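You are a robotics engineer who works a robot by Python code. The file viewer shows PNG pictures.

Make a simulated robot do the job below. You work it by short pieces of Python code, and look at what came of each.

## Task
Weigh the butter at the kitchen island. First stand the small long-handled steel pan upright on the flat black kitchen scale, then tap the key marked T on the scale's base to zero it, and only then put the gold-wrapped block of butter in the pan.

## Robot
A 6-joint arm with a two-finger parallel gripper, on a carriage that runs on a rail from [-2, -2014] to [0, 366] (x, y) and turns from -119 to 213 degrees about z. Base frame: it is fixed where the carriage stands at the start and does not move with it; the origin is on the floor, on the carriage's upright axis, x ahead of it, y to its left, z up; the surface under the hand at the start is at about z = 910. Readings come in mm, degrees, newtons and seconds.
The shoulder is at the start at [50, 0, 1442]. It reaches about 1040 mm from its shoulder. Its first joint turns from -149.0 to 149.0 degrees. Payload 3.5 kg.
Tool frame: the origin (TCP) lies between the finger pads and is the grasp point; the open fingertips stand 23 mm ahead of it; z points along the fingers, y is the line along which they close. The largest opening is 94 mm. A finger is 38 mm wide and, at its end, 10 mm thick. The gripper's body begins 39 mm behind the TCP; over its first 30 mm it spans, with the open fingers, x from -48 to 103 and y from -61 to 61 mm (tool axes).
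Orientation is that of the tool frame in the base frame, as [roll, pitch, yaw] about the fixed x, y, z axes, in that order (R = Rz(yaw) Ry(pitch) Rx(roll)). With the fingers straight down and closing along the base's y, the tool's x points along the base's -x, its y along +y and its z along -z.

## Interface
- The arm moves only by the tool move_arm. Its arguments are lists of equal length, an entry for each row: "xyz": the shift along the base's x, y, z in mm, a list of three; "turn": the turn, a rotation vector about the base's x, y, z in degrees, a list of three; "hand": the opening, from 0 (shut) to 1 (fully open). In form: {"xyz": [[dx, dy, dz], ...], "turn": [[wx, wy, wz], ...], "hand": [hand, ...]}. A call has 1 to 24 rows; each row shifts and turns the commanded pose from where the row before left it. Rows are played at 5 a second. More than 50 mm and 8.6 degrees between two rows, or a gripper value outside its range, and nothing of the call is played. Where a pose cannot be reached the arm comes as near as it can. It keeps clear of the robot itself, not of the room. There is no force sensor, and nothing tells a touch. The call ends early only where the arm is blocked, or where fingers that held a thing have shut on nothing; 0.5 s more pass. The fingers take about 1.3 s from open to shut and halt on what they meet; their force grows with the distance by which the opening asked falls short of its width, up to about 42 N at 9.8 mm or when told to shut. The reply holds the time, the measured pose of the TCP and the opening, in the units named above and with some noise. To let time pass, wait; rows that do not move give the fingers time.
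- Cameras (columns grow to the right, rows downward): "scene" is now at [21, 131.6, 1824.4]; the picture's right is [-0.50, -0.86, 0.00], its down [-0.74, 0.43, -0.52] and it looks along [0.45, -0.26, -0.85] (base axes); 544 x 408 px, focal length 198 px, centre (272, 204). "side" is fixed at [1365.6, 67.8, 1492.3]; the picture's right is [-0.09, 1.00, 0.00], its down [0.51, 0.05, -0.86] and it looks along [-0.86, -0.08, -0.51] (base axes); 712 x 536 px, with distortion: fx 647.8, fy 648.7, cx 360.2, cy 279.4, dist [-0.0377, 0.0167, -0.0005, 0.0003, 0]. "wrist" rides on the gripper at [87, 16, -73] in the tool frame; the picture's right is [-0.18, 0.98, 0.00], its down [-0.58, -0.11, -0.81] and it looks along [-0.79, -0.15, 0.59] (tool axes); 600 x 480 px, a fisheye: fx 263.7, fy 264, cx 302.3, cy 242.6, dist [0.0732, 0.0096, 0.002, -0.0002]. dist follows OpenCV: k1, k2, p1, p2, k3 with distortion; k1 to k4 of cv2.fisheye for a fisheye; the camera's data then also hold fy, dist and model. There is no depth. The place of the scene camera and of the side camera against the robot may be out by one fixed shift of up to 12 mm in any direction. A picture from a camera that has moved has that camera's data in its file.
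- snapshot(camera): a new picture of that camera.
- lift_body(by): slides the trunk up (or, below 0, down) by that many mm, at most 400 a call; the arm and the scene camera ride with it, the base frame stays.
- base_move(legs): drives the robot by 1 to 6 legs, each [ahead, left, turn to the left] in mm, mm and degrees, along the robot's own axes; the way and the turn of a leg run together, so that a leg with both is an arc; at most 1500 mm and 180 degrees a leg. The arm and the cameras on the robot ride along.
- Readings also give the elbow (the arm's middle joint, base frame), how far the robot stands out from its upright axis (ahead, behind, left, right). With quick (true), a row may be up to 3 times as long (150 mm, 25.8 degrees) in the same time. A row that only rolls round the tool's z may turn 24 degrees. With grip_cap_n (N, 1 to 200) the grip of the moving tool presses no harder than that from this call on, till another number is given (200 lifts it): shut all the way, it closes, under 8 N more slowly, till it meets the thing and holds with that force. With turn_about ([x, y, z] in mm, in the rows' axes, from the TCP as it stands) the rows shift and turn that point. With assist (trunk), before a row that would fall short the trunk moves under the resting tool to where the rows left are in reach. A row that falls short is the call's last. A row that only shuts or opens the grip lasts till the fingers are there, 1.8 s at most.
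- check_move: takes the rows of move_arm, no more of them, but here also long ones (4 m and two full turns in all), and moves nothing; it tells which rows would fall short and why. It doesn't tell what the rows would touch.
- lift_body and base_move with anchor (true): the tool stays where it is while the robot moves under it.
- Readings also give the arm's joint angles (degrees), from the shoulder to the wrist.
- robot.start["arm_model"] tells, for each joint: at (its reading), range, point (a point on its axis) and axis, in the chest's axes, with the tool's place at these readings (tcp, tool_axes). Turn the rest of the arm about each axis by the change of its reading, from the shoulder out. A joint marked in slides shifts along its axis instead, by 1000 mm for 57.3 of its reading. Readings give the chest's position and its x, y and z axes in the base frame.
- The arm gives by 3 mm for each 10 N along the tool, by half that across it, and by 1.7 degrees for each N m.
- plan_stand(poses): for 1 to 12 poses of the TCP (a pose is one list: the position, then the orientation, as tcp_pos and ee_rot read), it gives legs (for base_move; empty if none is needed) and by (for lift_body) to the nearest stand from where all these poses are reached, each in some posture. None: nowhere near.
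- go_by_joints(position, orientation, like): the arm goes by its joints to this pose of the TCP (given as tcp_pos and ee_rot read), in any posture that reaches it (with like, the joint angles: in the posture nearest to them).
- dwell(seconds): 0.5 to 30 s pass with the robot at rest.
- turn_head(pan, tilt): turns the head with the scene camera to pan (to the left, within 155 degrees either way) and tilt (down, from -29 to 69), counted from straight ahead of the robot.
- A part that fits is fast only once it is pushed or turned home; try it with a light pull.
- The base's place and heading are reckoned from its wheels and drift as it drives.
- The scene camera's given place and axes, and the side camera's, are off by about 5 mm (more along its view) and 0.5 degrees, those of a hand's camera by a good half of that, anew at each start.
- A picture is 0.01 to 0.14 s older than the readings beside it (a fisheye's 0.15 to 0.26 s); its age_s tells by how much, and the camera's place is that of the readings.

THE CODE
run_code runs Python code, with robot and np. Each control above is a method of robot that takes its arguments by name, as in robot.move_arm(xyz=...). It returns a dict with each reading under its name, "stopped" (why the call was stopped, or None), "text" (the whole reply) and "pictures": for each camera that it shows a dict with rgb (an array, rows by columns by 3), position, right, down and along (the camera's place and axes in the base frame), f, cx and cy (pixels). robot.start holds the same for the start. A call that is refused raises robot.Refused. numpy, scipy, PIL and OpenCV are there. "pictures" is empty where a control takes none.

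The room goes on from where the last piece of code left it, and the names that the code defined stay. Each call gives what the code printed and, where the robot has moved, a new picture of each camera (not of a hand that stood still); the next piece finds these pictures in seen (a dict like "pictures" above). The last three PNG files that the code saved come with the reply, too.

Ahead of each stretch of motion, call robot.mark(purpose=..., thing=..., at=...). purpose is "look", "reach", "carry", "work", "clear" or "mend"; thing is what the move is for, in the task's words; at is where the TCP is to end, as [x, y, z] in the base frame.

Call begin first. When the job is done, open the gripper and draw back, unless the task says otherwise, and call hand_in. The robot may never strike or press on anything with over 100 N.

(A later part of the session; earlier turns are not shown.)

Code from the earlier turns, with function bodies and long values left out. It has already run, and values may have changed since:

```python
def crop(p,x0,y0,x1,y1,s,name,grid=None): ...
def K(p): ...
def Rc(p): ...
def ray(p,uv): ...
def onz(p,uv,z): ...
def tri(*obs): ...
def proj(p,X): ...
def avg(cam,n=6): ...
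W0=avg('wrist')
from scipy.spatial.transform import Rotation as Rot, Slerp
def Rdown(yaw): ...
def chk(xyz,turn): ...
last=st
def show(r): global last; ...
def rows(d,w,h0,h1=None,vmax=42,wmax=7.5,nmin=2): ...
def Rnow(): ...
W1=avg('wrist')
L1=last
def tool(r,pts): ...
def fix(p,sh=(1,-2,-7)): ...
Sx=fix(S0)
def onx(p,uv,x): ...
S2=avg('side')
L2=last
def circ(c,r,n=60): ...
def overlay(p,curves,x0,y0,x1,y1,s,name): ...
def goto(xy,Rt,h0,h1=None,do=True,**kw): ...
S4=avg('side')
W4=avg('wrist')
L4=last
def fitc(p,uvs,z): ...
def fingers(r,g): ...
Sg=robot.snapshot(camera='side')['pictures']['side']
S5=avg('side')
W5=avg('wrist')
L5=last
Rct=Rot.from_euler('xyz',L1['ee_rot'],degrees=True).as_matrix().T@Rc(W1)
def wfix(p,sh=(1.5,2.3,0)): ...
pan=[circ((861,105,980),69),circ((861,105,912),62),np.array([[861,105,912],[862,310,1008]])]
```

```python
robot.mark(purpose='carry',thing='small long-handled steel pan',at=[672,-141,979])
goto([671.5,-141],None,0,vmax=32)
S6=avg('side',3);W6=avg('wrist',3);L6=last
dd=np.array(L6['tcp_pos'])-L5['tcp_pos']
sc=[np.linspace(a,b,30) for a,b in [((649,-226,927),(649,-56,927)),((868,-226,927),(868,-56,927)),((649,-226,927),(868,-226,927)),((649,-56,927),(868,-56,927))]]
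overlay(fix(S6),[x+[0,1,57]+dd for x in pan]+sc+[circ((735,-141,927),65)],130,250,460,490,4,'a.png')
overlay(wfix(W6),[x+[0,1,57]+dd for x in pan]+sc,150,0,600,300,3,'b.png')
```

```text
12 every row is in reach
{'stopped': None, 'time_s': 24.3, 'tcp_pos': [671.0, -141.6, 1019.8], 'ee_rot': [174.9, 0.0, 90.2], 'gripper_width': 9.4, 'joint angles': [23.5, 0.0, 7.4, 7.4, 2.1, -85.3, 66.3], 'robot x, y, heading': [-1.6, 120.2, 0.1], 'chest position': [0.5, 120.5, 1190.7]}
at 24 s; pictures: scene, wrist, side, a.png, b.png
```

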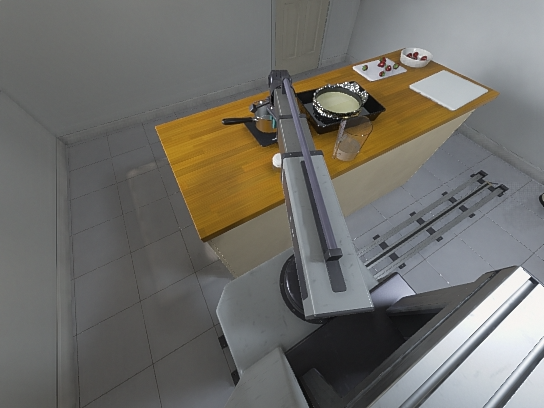

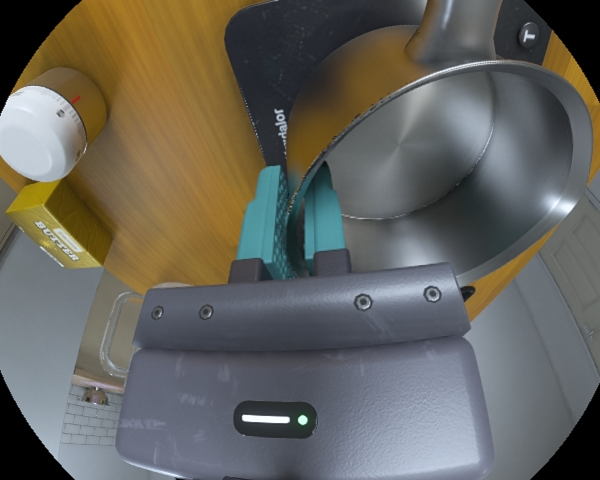

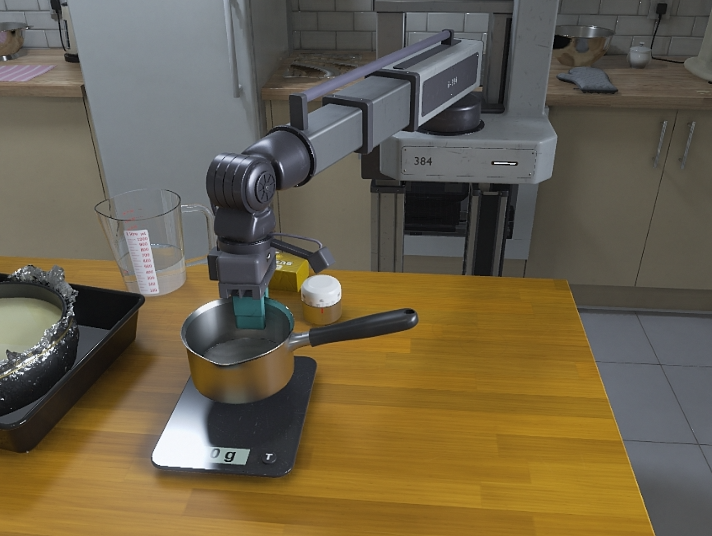

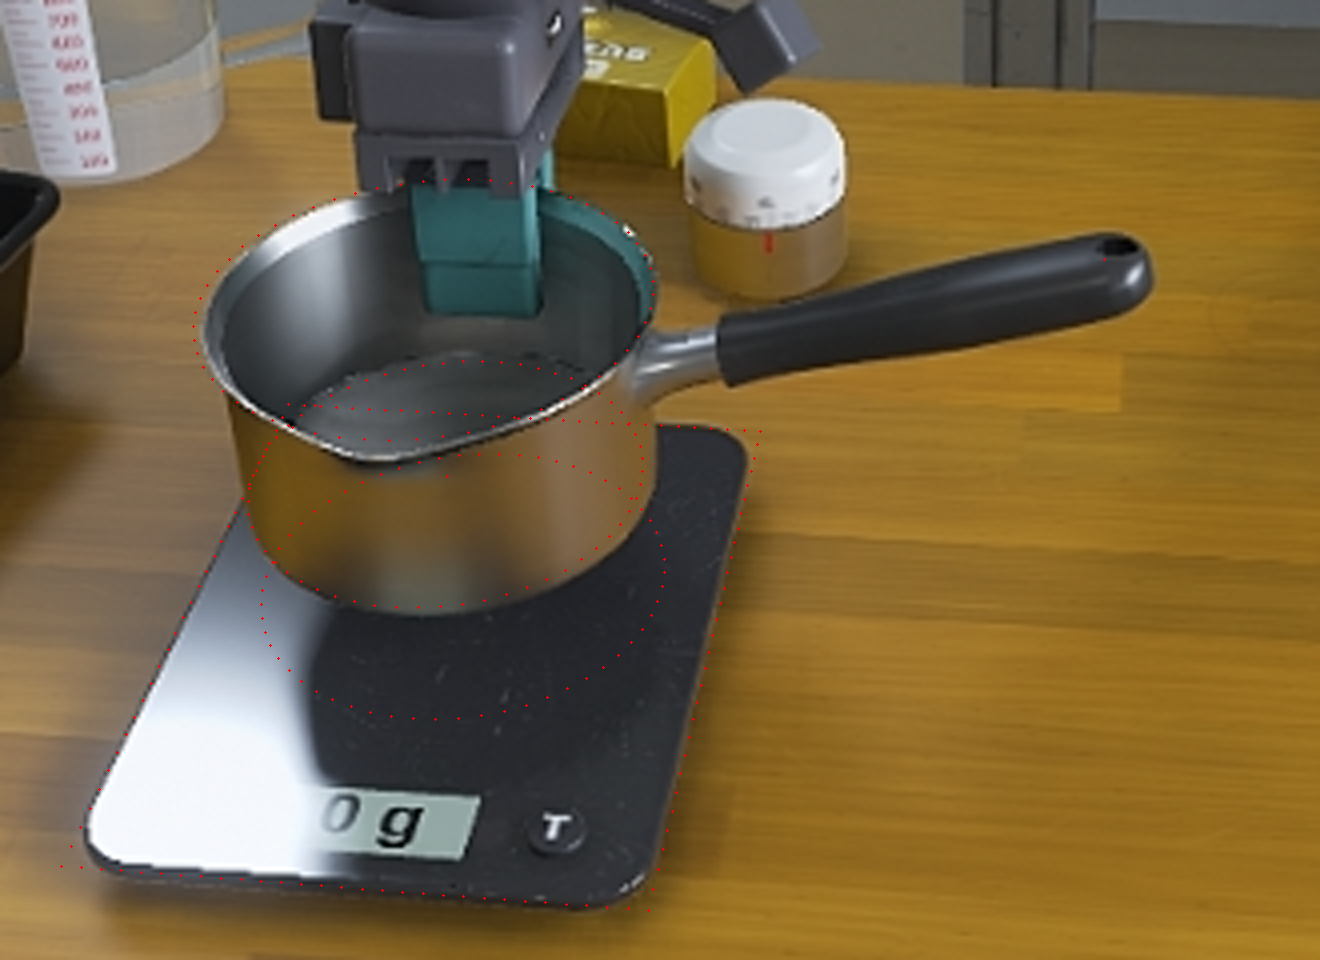

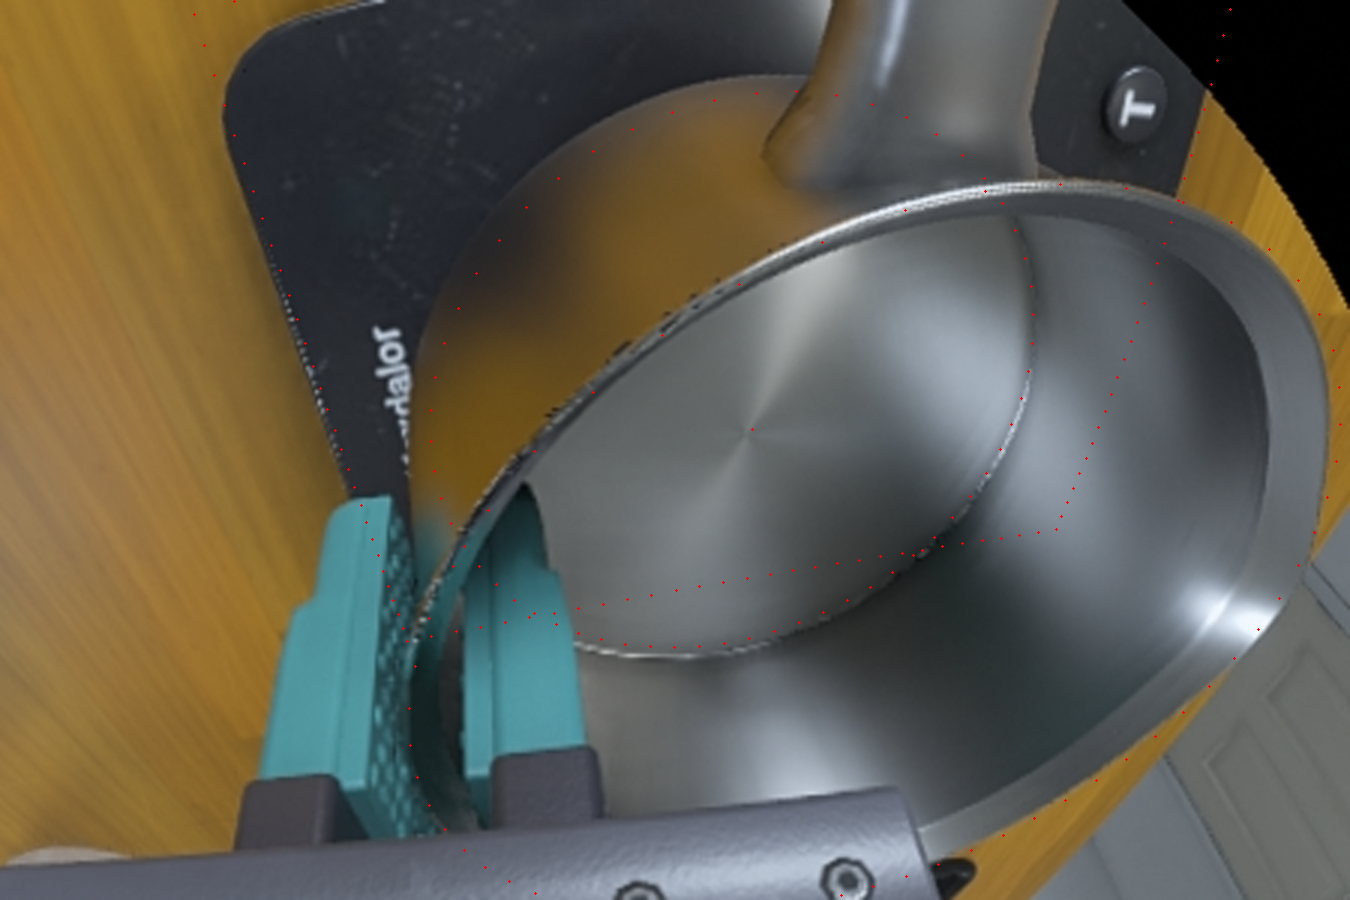

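```python
print('T',tri((Sx,(268.3,455.8)),(wfix(W6),(528.5,35.5))))
print('logo r',tri((Sx,(271.5,361.5)),(wfix(W6),(278.5,109))))
show(robot.lift_body(by=-41))
S7=robot.snapshot(camera='side')['pictures']['side']
crop(S7,130,250,460,490,4,'a.png')
```

```text
T (array([842.1, -89.7, 930.7]), [1.8, 1.8])
logo r (array([ 667.9, -122.9,  931. ]), [2.6, 2.6])
{'stopped': 'the arm was blocked; the commanded pose is now the measured one', 'time_s': 25.6, 'tcp_pos': [670.2, -141.7, 981.2], 'ee_rot': [174.4, -0.1, 90.2], 'gripper_width': 9.5, 'joint angles': [23.5, 0.0, 7.4, 7.4, 2.2, -84.9, 66.4], 'robot x, y, heading': [-1.6, 120.3, 0.1], 'chest position': [1.1, 118.9, 1152.2]}
at 26 s; pictures: scene, wrist, side, a.png
```

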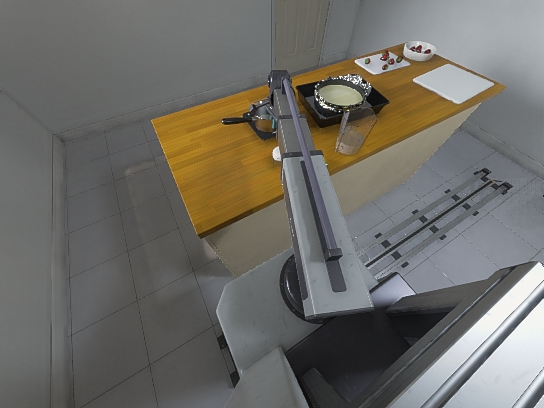

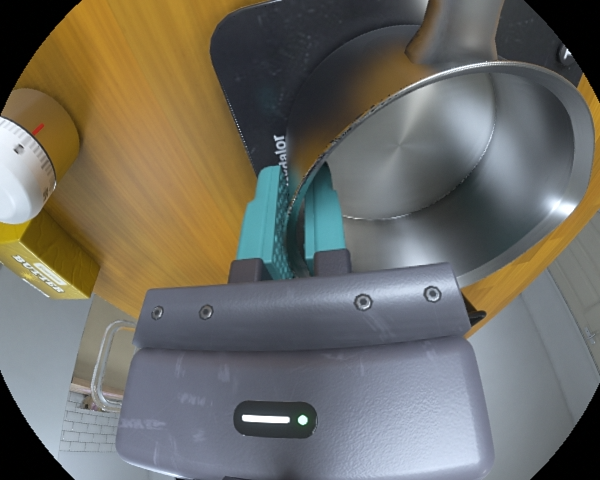

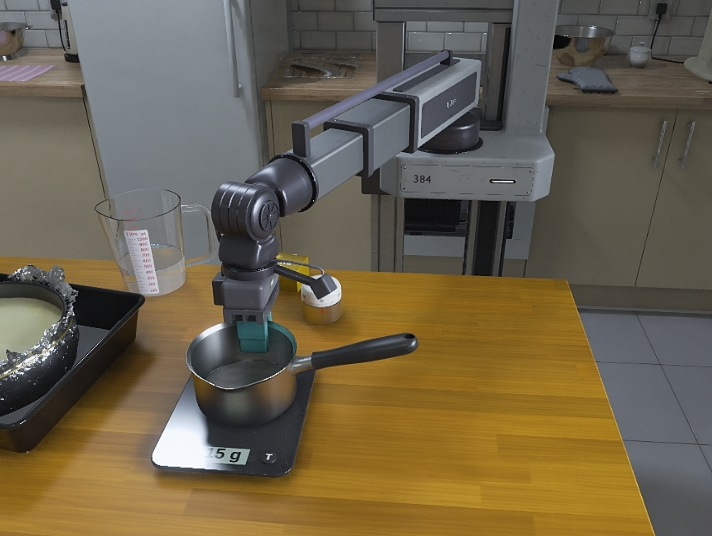

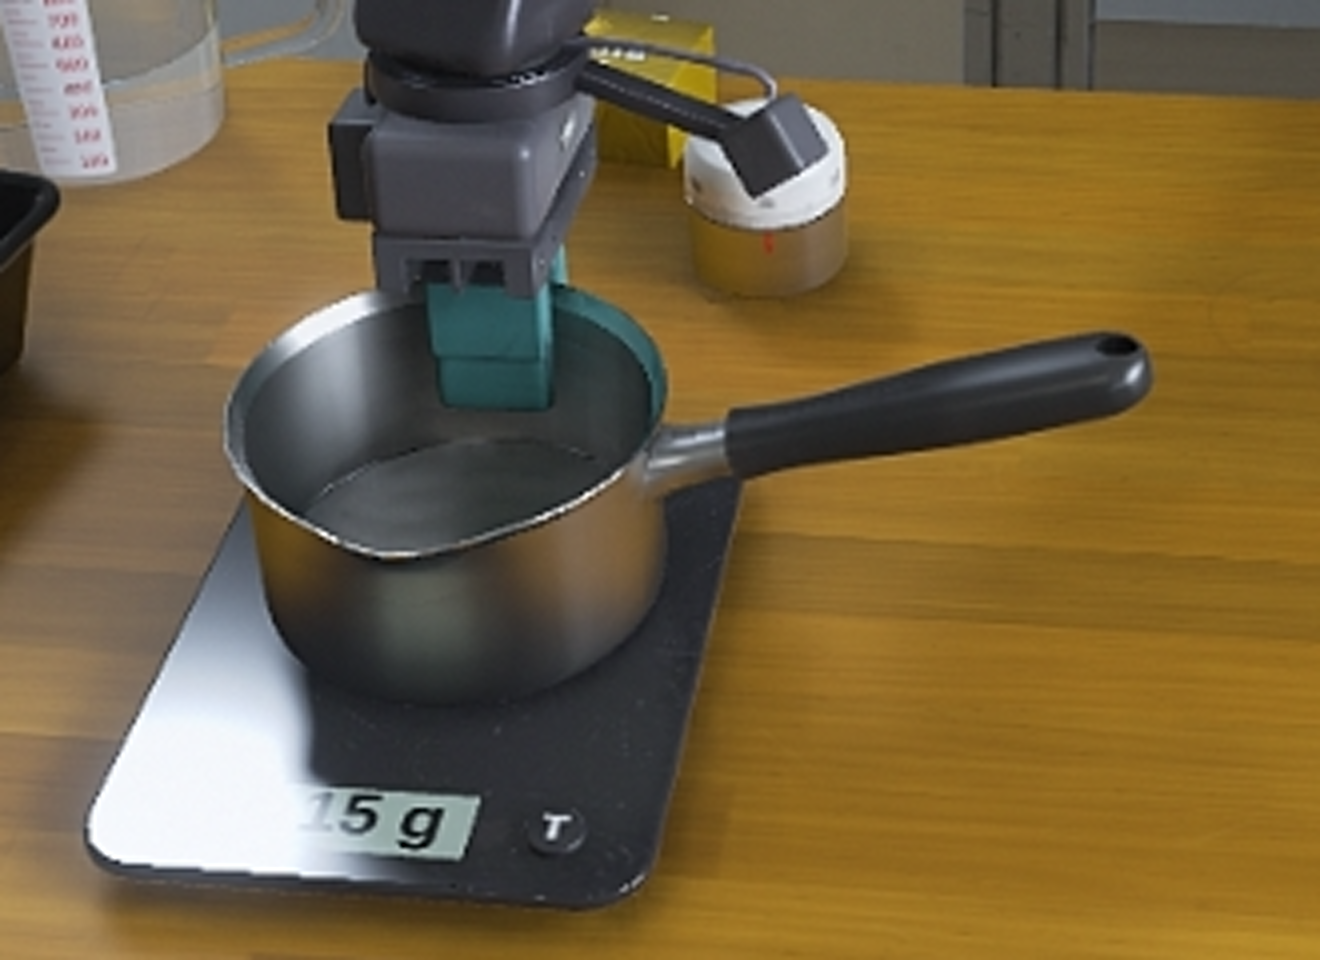

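```python
robot.mark(purpose='clear',thing='small long-handled steel pan',at=[670,-142,1043])
show(robot.move_arm(xyz=[[0,0,0]],turn=[[0,0,0]],hand=[0.36]))
show(robot.lift_body(by=62))
S8=robot.snapshot(camera='side')['pictures']['side'];W8=robot.snapshot(camera='wrist')['pictures']['wrist'];L8=last
az=np.radians(30);u=np.array([np.cos(az),np.sin(az),0])
RT=Rot.from_rotvec(15*np.array([-u[1],u[0],0]),degrees=True)*Rdown(30-180)
print(RT.as_matrix().T*100)
key=np.array([841,-89.5,930.5])
tp=key+1.5*u-RT.apply([19,0,23]);print(tp)
robot.mark(purpose='reach',thing='key marked T',at=[float(v) for v in tp])
goto(tp[:2],RT,0.36,0)
crop(W8,0,0,600,300,2,'a.png')
```

```text
{'stopped': None, 'time_s': 26.3, 'tcp_pos': [670.8, -141.9, 981.2], 'ee_rot': [174.4, -0.1, 90.2], 'gripper_width': 33.5, 'joint angles': [23.5, 0.0, 7.4, 7.4, 2.2, -84.9, 66.4], 'robot x, y, heading': [-1.6, 120.3, 0.1], 'chest position': [0.0, 120.1, 1152.0]}
{'stopped': None, 'time_s': 27.7, 'tcp_pos': [670.5, -141.6, 1042.5], 'ee_rot': [174.4, -0.1, 90.2], 'gripper_width': 33.5, 'joint angles': [23.5, 0.0, 7.4, 7.4, 2.2, -84.9, 66.4], 'robot x, y, heading': [-1.6, 120.2, 0.1], 'chest position': [0.2, 119.7, 1212.3]}
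[[ 83.7  48.3 -25.9]
 [ 50.  -86.6   0. ]
 [-22.4 -12.9 -96.6]]
[831.6 -94.9 957.6]
12 every row is in reach
{'stopped': None, 'time_s': 30.3, 'tcp_pos': [832.3, -94.8, 1046.5], 'ee_rot': [-179.7, 15.1, 30.0], 'gripper_width': 0.0, 'joint angles': [13.3, 0.0, 12.7, 12.7, -10.3, -101.2, 135.7], 'robot x, y, heading': [-1.6, 120.2, 0.1], 'chest position': [0.2, 119.7, 1212.6]}
at 30 s; pictures: scene, wrist, side, a.png
```

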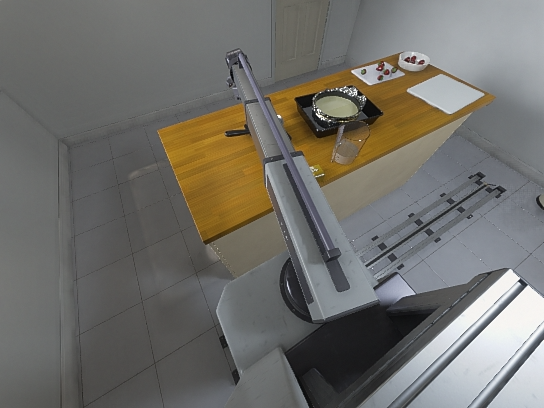

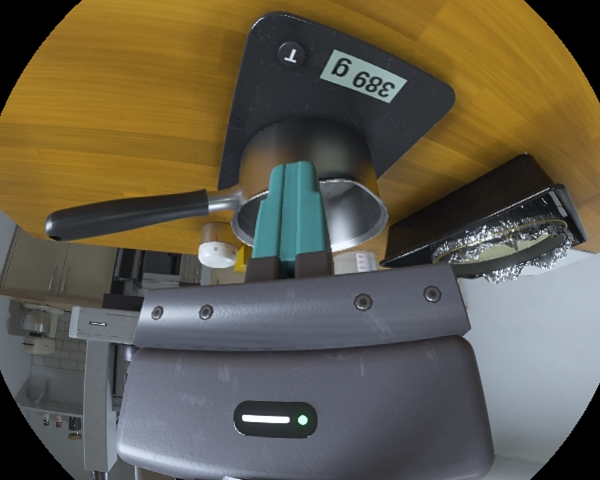

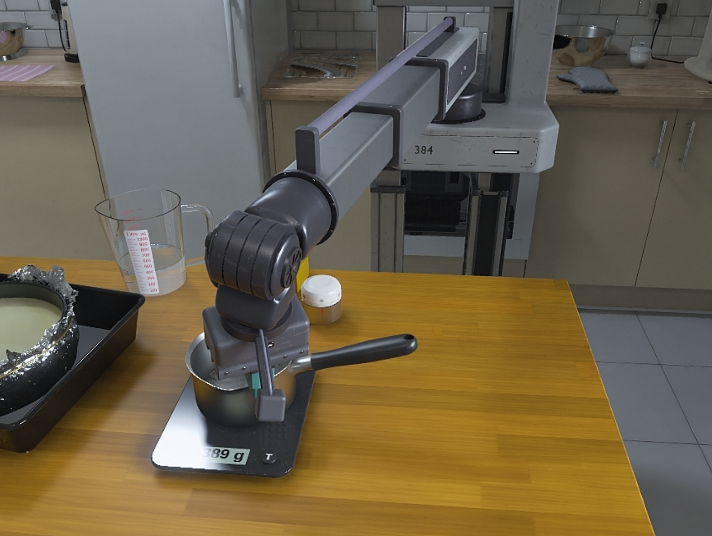

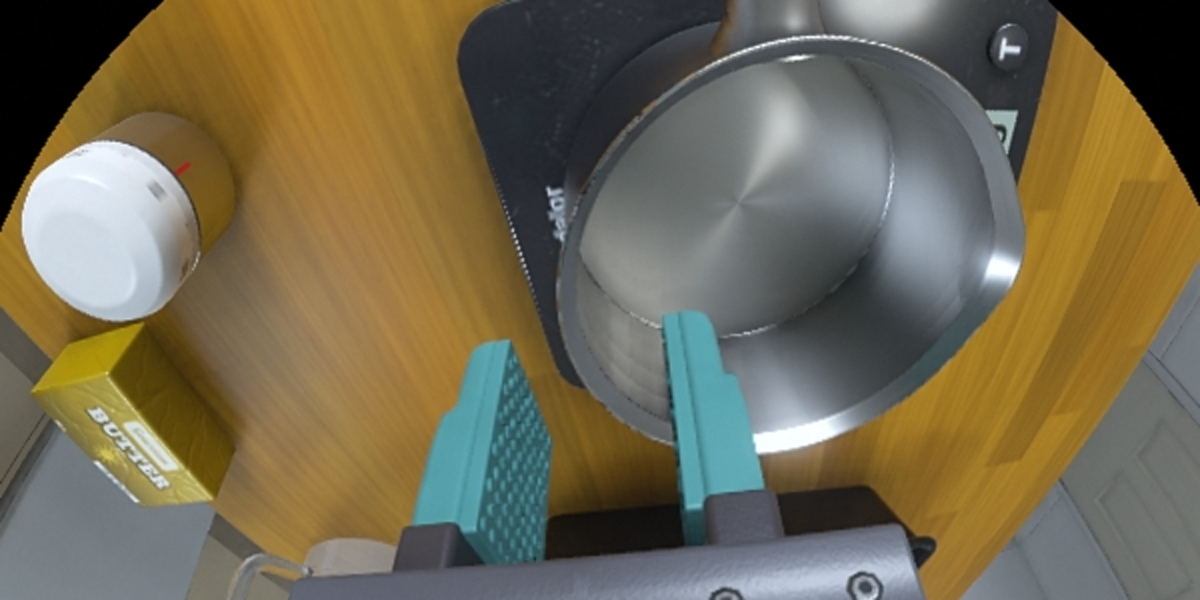

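```python
W9=avg('wrist',3);L9=last
print(tri((wfix(W9),(291,55)),(wfix(W6),(528.5,35.5))),tri((wfix(W9),(291,55)),(wfix(W8),(504.5,24))),tri((wfix(W9),(291,55)),(Sx,(268.3,455.8)),(wfix(W8),(504.5,24))))
print(onz(wfix(W9),(291,55),930.5),'edge',tool(L9,[19,0,23]))
e=tool(L9,[19,0,23]);dz=930.5-e[2];print(dz)
overlay(wfix(W9),fingers(L9,0)+[f+[0,0,dz] for f in fingers(L9,0)],210,0,420,280,4,'a.png')
```

```text
(array([844.7, -91. , 928.2]), [1.1, 1.1]) (array([844.9, -89.1, 928.1]), [0.8, 0.8]) (array([843.8, -88.5, 929.9]), [2.1, 1.8, 0.6])
[846.1 -89.4 930.5] edge [ 842.9  -88.5 1019.3]
-88.84484821814613
at 30 s; pictures: a.png
```

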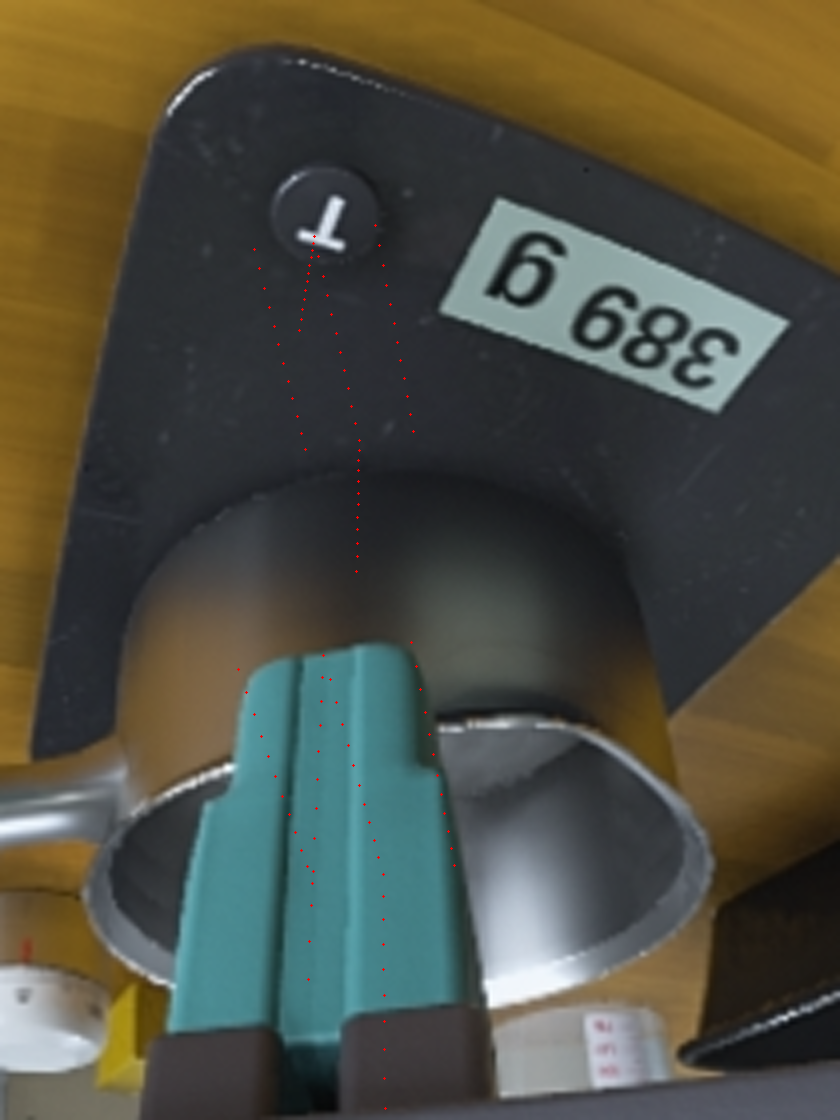

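```python
show(robot.lift_body(by=-78))
W10=avg('wrist',2);L10=last
print('edge',tool(L10,[19,0,23]))
overlay(wfix(W10),fingers(L10,0),210,60,420,280,5,'a.png')
```

```text
{'stopped': None, 'time_s': 31.8, 'tcp_pos': [831.8, -94.4, 968.9], 'ee_rot': [-179.7, 15.0, 30.1], 'gripper_width': 0.0, 'joint angles': [13.3, 0.0, 12.7, 12.7, -10.2, -101.1, 135.6], 'robot x, y, heading': [-1.6, 120.2, 0.1], 'chest position': [-0.0, 120.5, 1135.5]}
edge [842.5 -88.1 941.8]
at 32 s; pictures: scene, wrist, side, a.png
```

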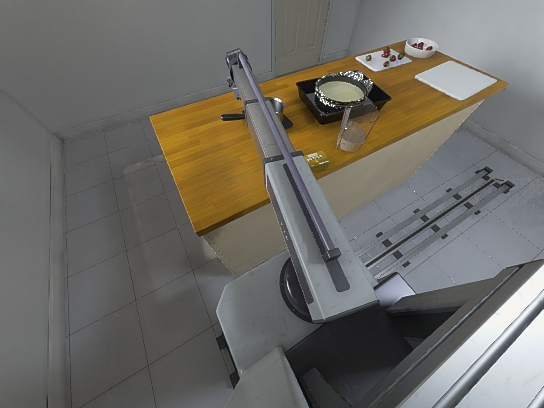

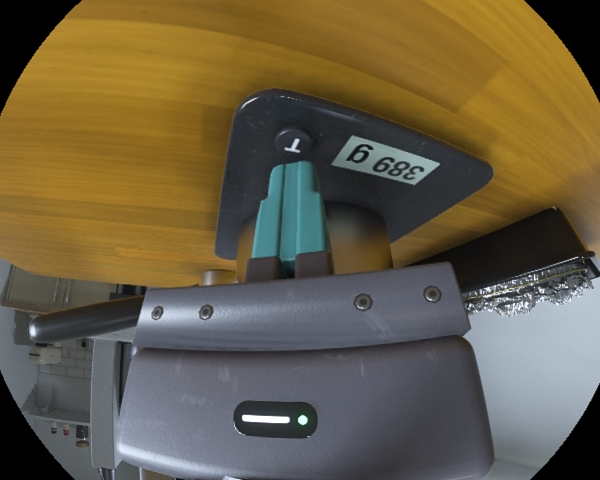

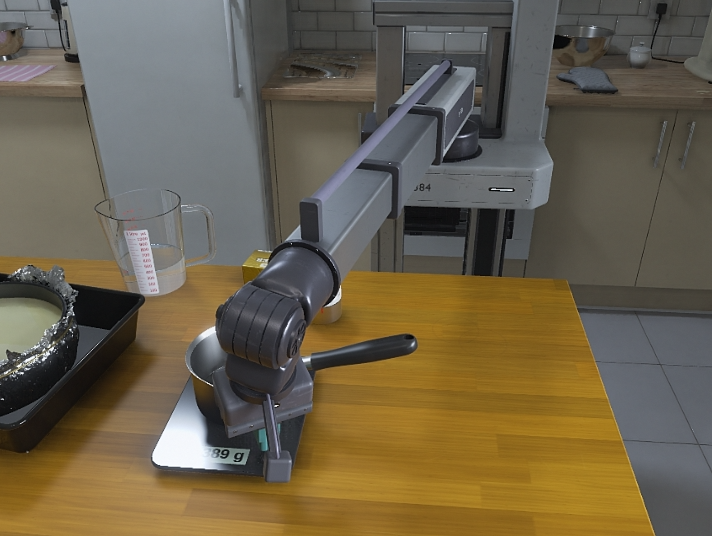

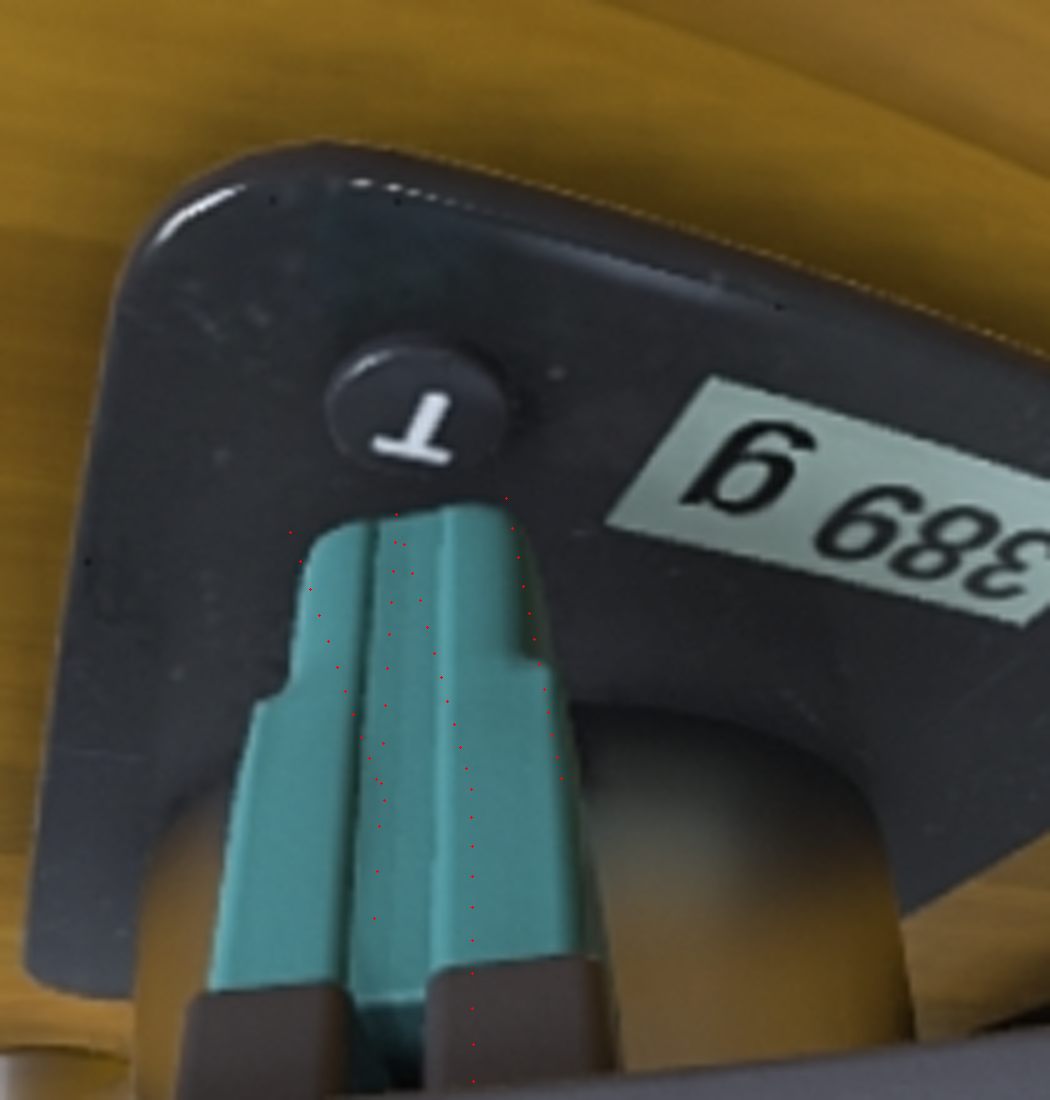

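```python
kk,res=tri((wfix(W9),(290.8,54.8)),(wfix(W10),(293.5,143)));print(kk,res)
assert abs(kk[2]-930)<3.5 and np.linalg.norm(kk[:2]-[842.5,-88.1])<5
robot.mark(purpose='work',thing='key marked T',at=[832,-94,954.5])
show(robot.lift_body(by=-14.5))
Wp=robot.snapshot(camera='wrist')['pictures']['wrist']
robot.mark(purpose='clear',thing='key marked T',at=[832,-94,1060])
show(robot.lift_body(by=1060-last['tcp_pos'][2]))
crop(Wp,210,60,500,280,4,'a.png')
```

```text
[848.8 -88.4 935.4] [0.0, 0.0]
Traceback (most recent call last):
  File "code24", line 3, in <module>
    assert abs(kk[2]-930)<3.5 and np.linalg.norm(kk[:2]-[842.5,-88.1])<5
           ^^^^^^^^^^^^^^^^^^^^^^^^^^^^^^^^^^^^^^^^^^^^^^^^^^^^^^^^^^^^^
AssertionError
at 32 s; pictures: none, as the robot has not moved
```

```python
print(W9['position'],tool(L9,[87,16,-73]),W10['position'],tool(L10,[87,16,-73]))
print(W9['along']*1000,W10['along']*1000)
dS=[(200,445),(249.5,448.5),(245,464.3),(194,460)]
d9=[(389.5,103),(319.3,77.3),(333.8,48.8),(407.3,80)]
d10=[(415,185),(330.7,164.3),(351.7,134.5),(440,164.5)]
for z in (926,929,932,935):
    o=[]
    for p,dd_ in ((Sx,dS),(wfix(W9),d9),(wfix(W10),d10)):
        Q=np.array([onz(p,v,z) for v in dd_]);o.append((Q.mean(0)[:2],np.linalg.norm(Q-np.roll(Q,1,0),axis=1)))
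    print(z,o)
crop(W1,165,135,435,245,5,'a.png',10)
crop(W10,320,120,460,200,8,'b.png',10)
```

```text
[ 930.9  -57.2 1095.4] [ 929.7  -57.5 1094.2] [ 930.1  -57.3 1018.3] [ 929.   -57.  1016.8]
[-872.  -328.2 -363.3] [-870.2 -330.9 -365.1]
926 [(array([ 840.9, -143.3]), array([23.9, 59.9, 24.8, 60.3])), (array([ 844.4, -145.6]), array([24.5, 61.6, 24.2, 61.1])), (array([ 841.2, -147.9]), array([24. , 62.4, 24.8, 62.3]))]
929 [(array([ 843.7, -142.2]), array([23.8, 59.6, 24.6, 60. ])), (array([ 846., -144.]), array([24.1, 60.5, 23.8, 60. ])), (array([ 844.2, -145. ]), array([23.2, 60.4, 24. , 60.3]))]
932 [(array([ 846.5, -141.1]), array([23.6, 59.3, 24.5, 59.7])), (array([ 847.6, -142.5]), array([23.6, 59.4, 23.4, 58.9])), (array([ 847.2, -142.1]), array([22.4, 58.3, 23.2, 58.3]))]
935 [(array([ 849.4, -140. ]), array([23.5, 58.9, 24.4, 59.4])), (array([ 849.2, -140.9]), array([23.2, 58.3, 22.9, 57.8])), (array([ 850.2, -139.2]), array([21.6, 56.3, 22.4, 56.2]))]
at 32 s; pictures: a.png, b.png
```

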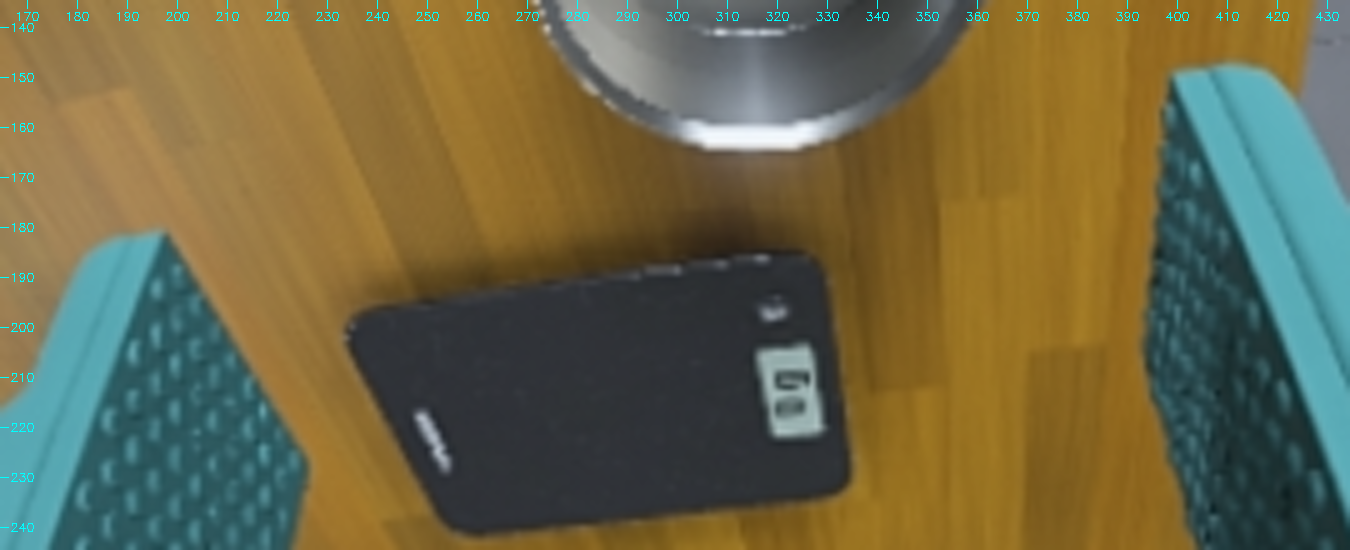

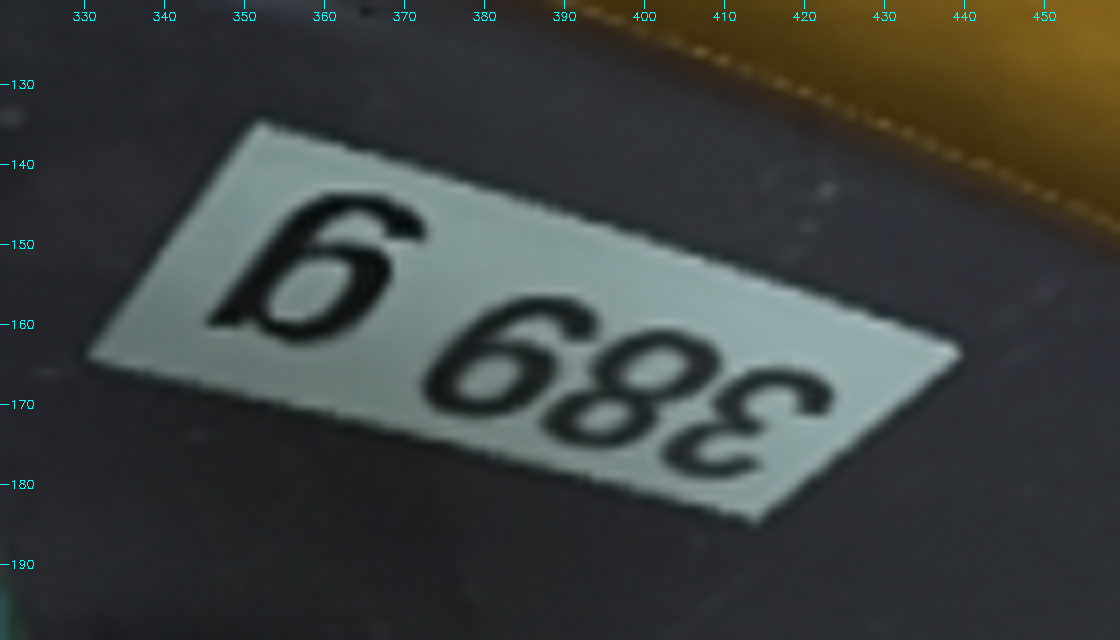

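```python
print(onz(wfix(W10),(293.5,143),931.5))
robot.mark(purpose='work',thing='key marked T',at=[832,-94,954.5])
show(robot.lift_body(by=-14.5))
Wp=robot.snapshot(camera='wrist')['pictures']['wrist']
robot.mark(purpose='clear',thing='key marked T',at=[832,-94,1060])
show(robot.lift_body(by=1060-last['tcp_pos'][2]))
crop(Wp,210,60,500,280,4,'a.png')
```

```text
[844.8 -89.8 931.5]
{'stopped': None, 'time_s': 32.5, 'tcp_pos': [832.0, -94.4, 954.6], 'ee_rot': [-179.8, 14.9, 30.2], 'gripper_width': 0.0, 'joint angles': [13.3, 0.0, 12.7, 12.7, -10.2, -101.0, 135.6], 'robot x, y, heading': [-1.6, 120.2, 0.1], 'chest position': [-1.2, 120.6, 1122.0]}
{'stopped': None, 'time_s': 34.3, 'tcp_pos': [832.3, -95.1, 1058.9], 'ee_rot': [-179.7, 15.0, 30.2], 'gripper_width': 0.0, 'joint angles': [13.3, 0.0, 12.7, 12.7, -10.2, -101.1, 135.6], 'robot x, y, heading': [-1.6, 120.2, 0.1], 'chest position': [-0.1, 120.4, 1225.2]}
at 34 s; pictures: scene, wrist, side, a.png
```

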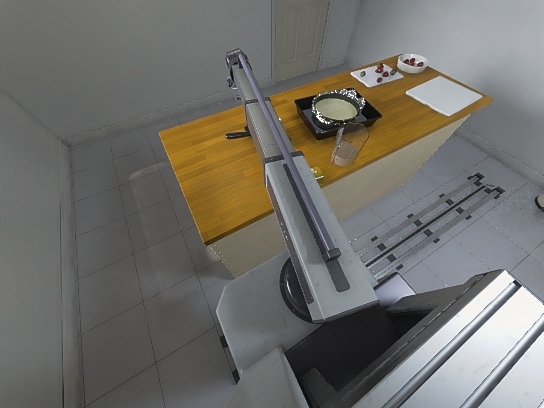

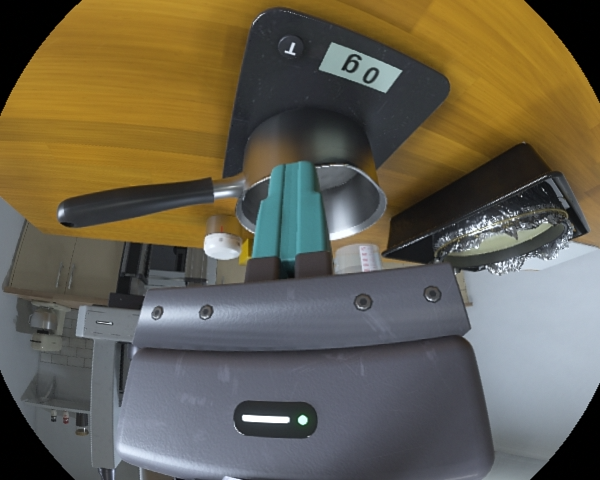

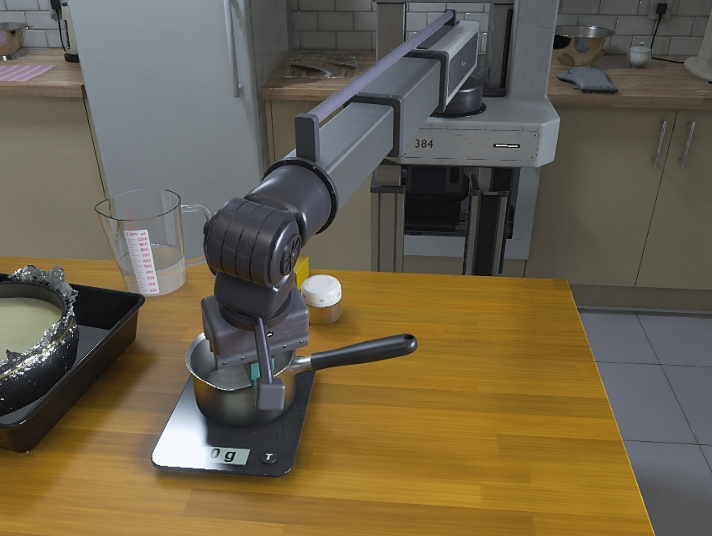

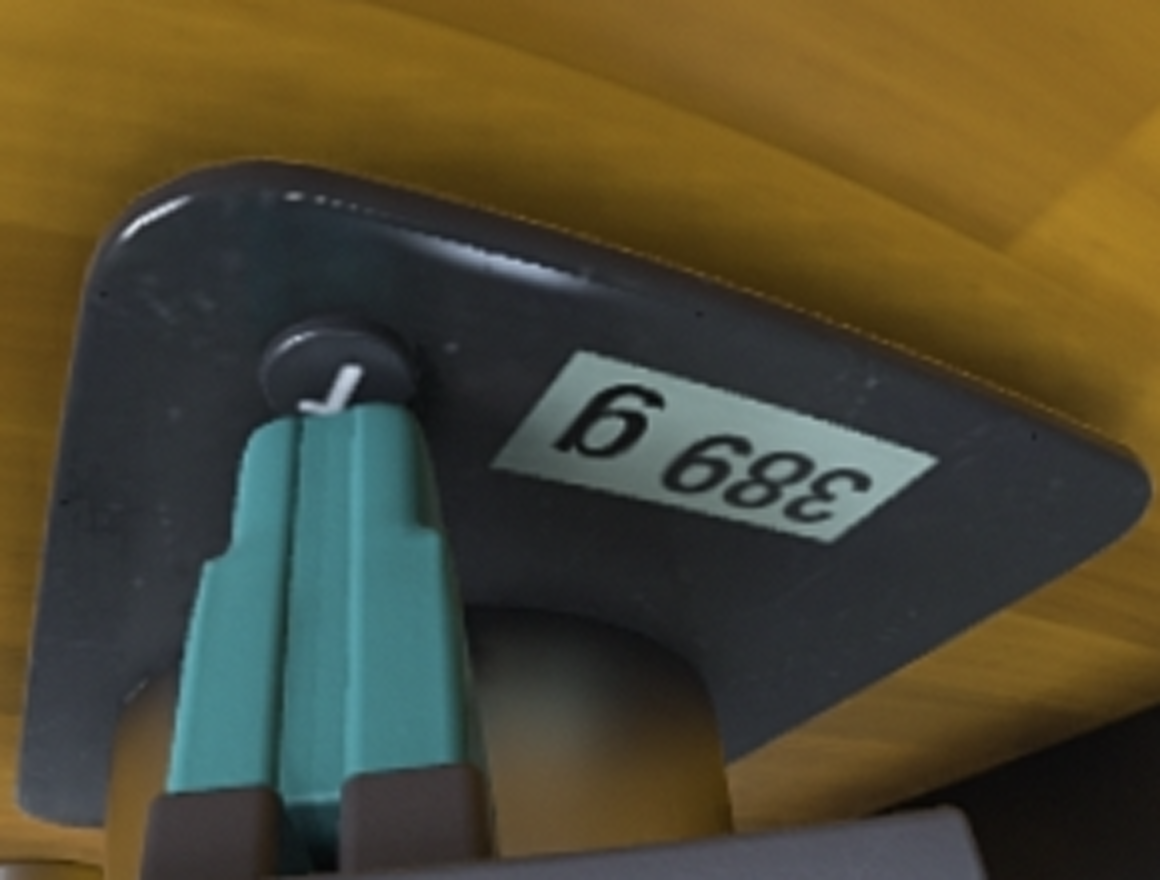

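```python
w8=wfix(W8);w0=wfix(W0)
b1=tri((Sx,(296.2,272)),(w0,(503,49.5)),(w8,(53.3,186.3)))
b2=tri((Sx,(241.8,265)),(w0,(446.3,38.7)),(w8,(107.3,249.3)))
b3=tri((Sx,(307.5,256)),(w0,(515.3,12)),(w8,(15.8,195.8)))
b4=tri((Sx,(255,249.3)),(w8,(70.8,251.8)))
b5=tri((Sx,(297.5,291.5)),(w8,(71.8,161.3)))
for b in (b1,b2,b3,b4,b5):print(b)
for p,uv in ((Sx,[(296.2,272),(241.8,265),(255,249.3),(307.5,256)]),(w8,[(53.3,186.3),(107.3,249.3),(70.8,251.8),(15.8,195.8)])):
    Q=np.array([onz(p,v,950) for v in uv]);e=Q[0]+Q[3]-Q[1]-Q[2]
    print(Q.mean(0),np.linalg.norm(Q-np.roll(Q,1,0),axis=1),np.degrees(np.arctan2(e[1],e[0])))
print('pan centre',onz(w8,(369,101.3),932))
goto([417,-167],Rdown(81-180),0,0.95,do=False)
```

```text
(array([ 453.3, -123.6,  947.6]), [1.4, 1.1, 2.5])
(array([ 439.5, -219.3,  948.1]), [1.8, 0.6, 2.2])
(array([ 396.6, -114.3,  947.2]), [1.8, 0.6, 2.4])
(array([ 391. , -206.2,  952.2]), [1.9, 1.9])
(array([ 469.3, -119.9,  921.5]), [0.9, 0.9])
[ 419.3 -165.2  950. ] [56.9 96.5 57.8 97.2] 80.79520439837161
[ 425.1 -165.5  950. ] [55.7 95.3 55.2 93. ] 81.37900977927214
pan centre [ 734.8 -141.2  932. ]
13 every row is in reach
at 34 s; pictures: scene, wrist, side
```

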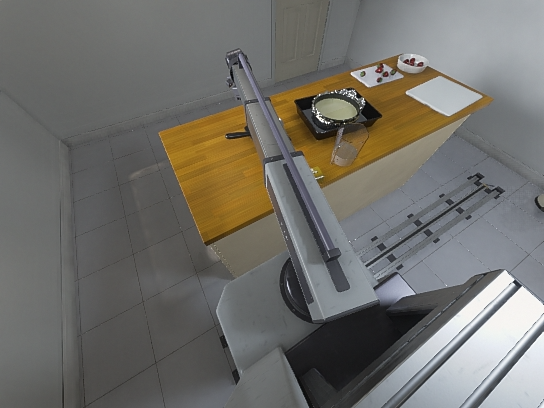

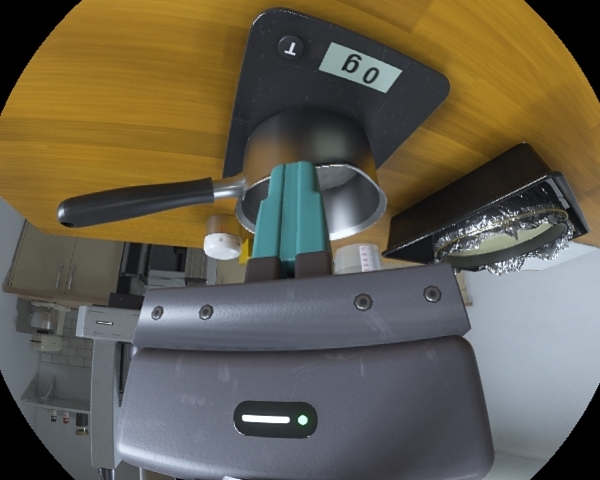

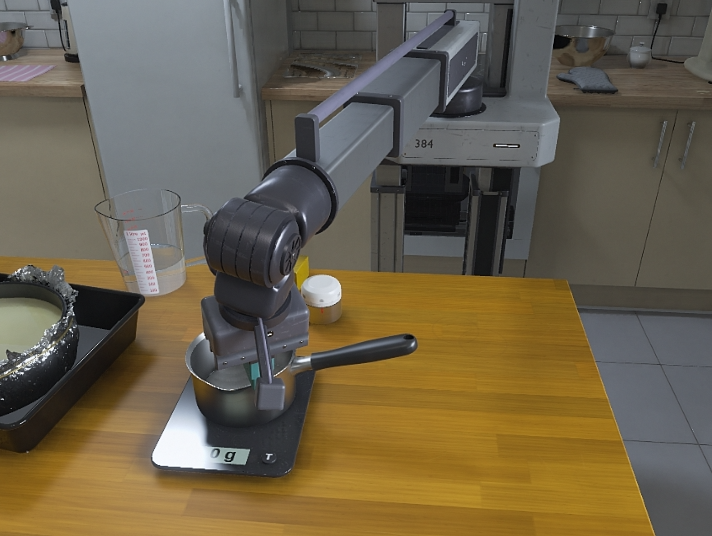

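```python
robot.mark(purpose='reach',thing='gold-wrapped block of butter',at=[418,-166,946])
goto([418,-166],Rdown(81-180),0,0.95)
W11=avg('wrist',2);L11=last
def box(c,az,L=97,Wd=57,H=38):
    a=np.radians(az);u=np.array([np.cos(a),np.sin(a),0]);v=np.array([-u[1],u[0],0]);c=np.array(c,float)
    P=[c+u*L/2*i+v*Wd/2*j for i,j in ((1,1),(1,-1),(-1,-1),(-1,1))]
    return [np.linspace(P[i],P[(i+1)%4],20) for i in range(4)]+[np.linspace(p,p-[0,0,H],10) for p in P]
overlay(wfix(W11),box((418,-166,948),81),180,0,440,280,4,'a.png')
```

```text
13 every row is in reach
{'stopped': None, 'time_s': 37.2, 'tcp_pos': [417.4, -165.8, 1054.6], 'ee_rot': [179.6, -0.2, 80.8], 'gripper_width': 87.7, 'joint angles': [38.1, 0.0, 1.8, 1.8, 0.3, -89.7, 61.2], 'robot x, y, heading': [-1.6, 120.2, 0.1], 'chest position': [-0.3, 120.3, 1225.5]}
at 37 s; pictures: scene, wrist, side, a.png
```

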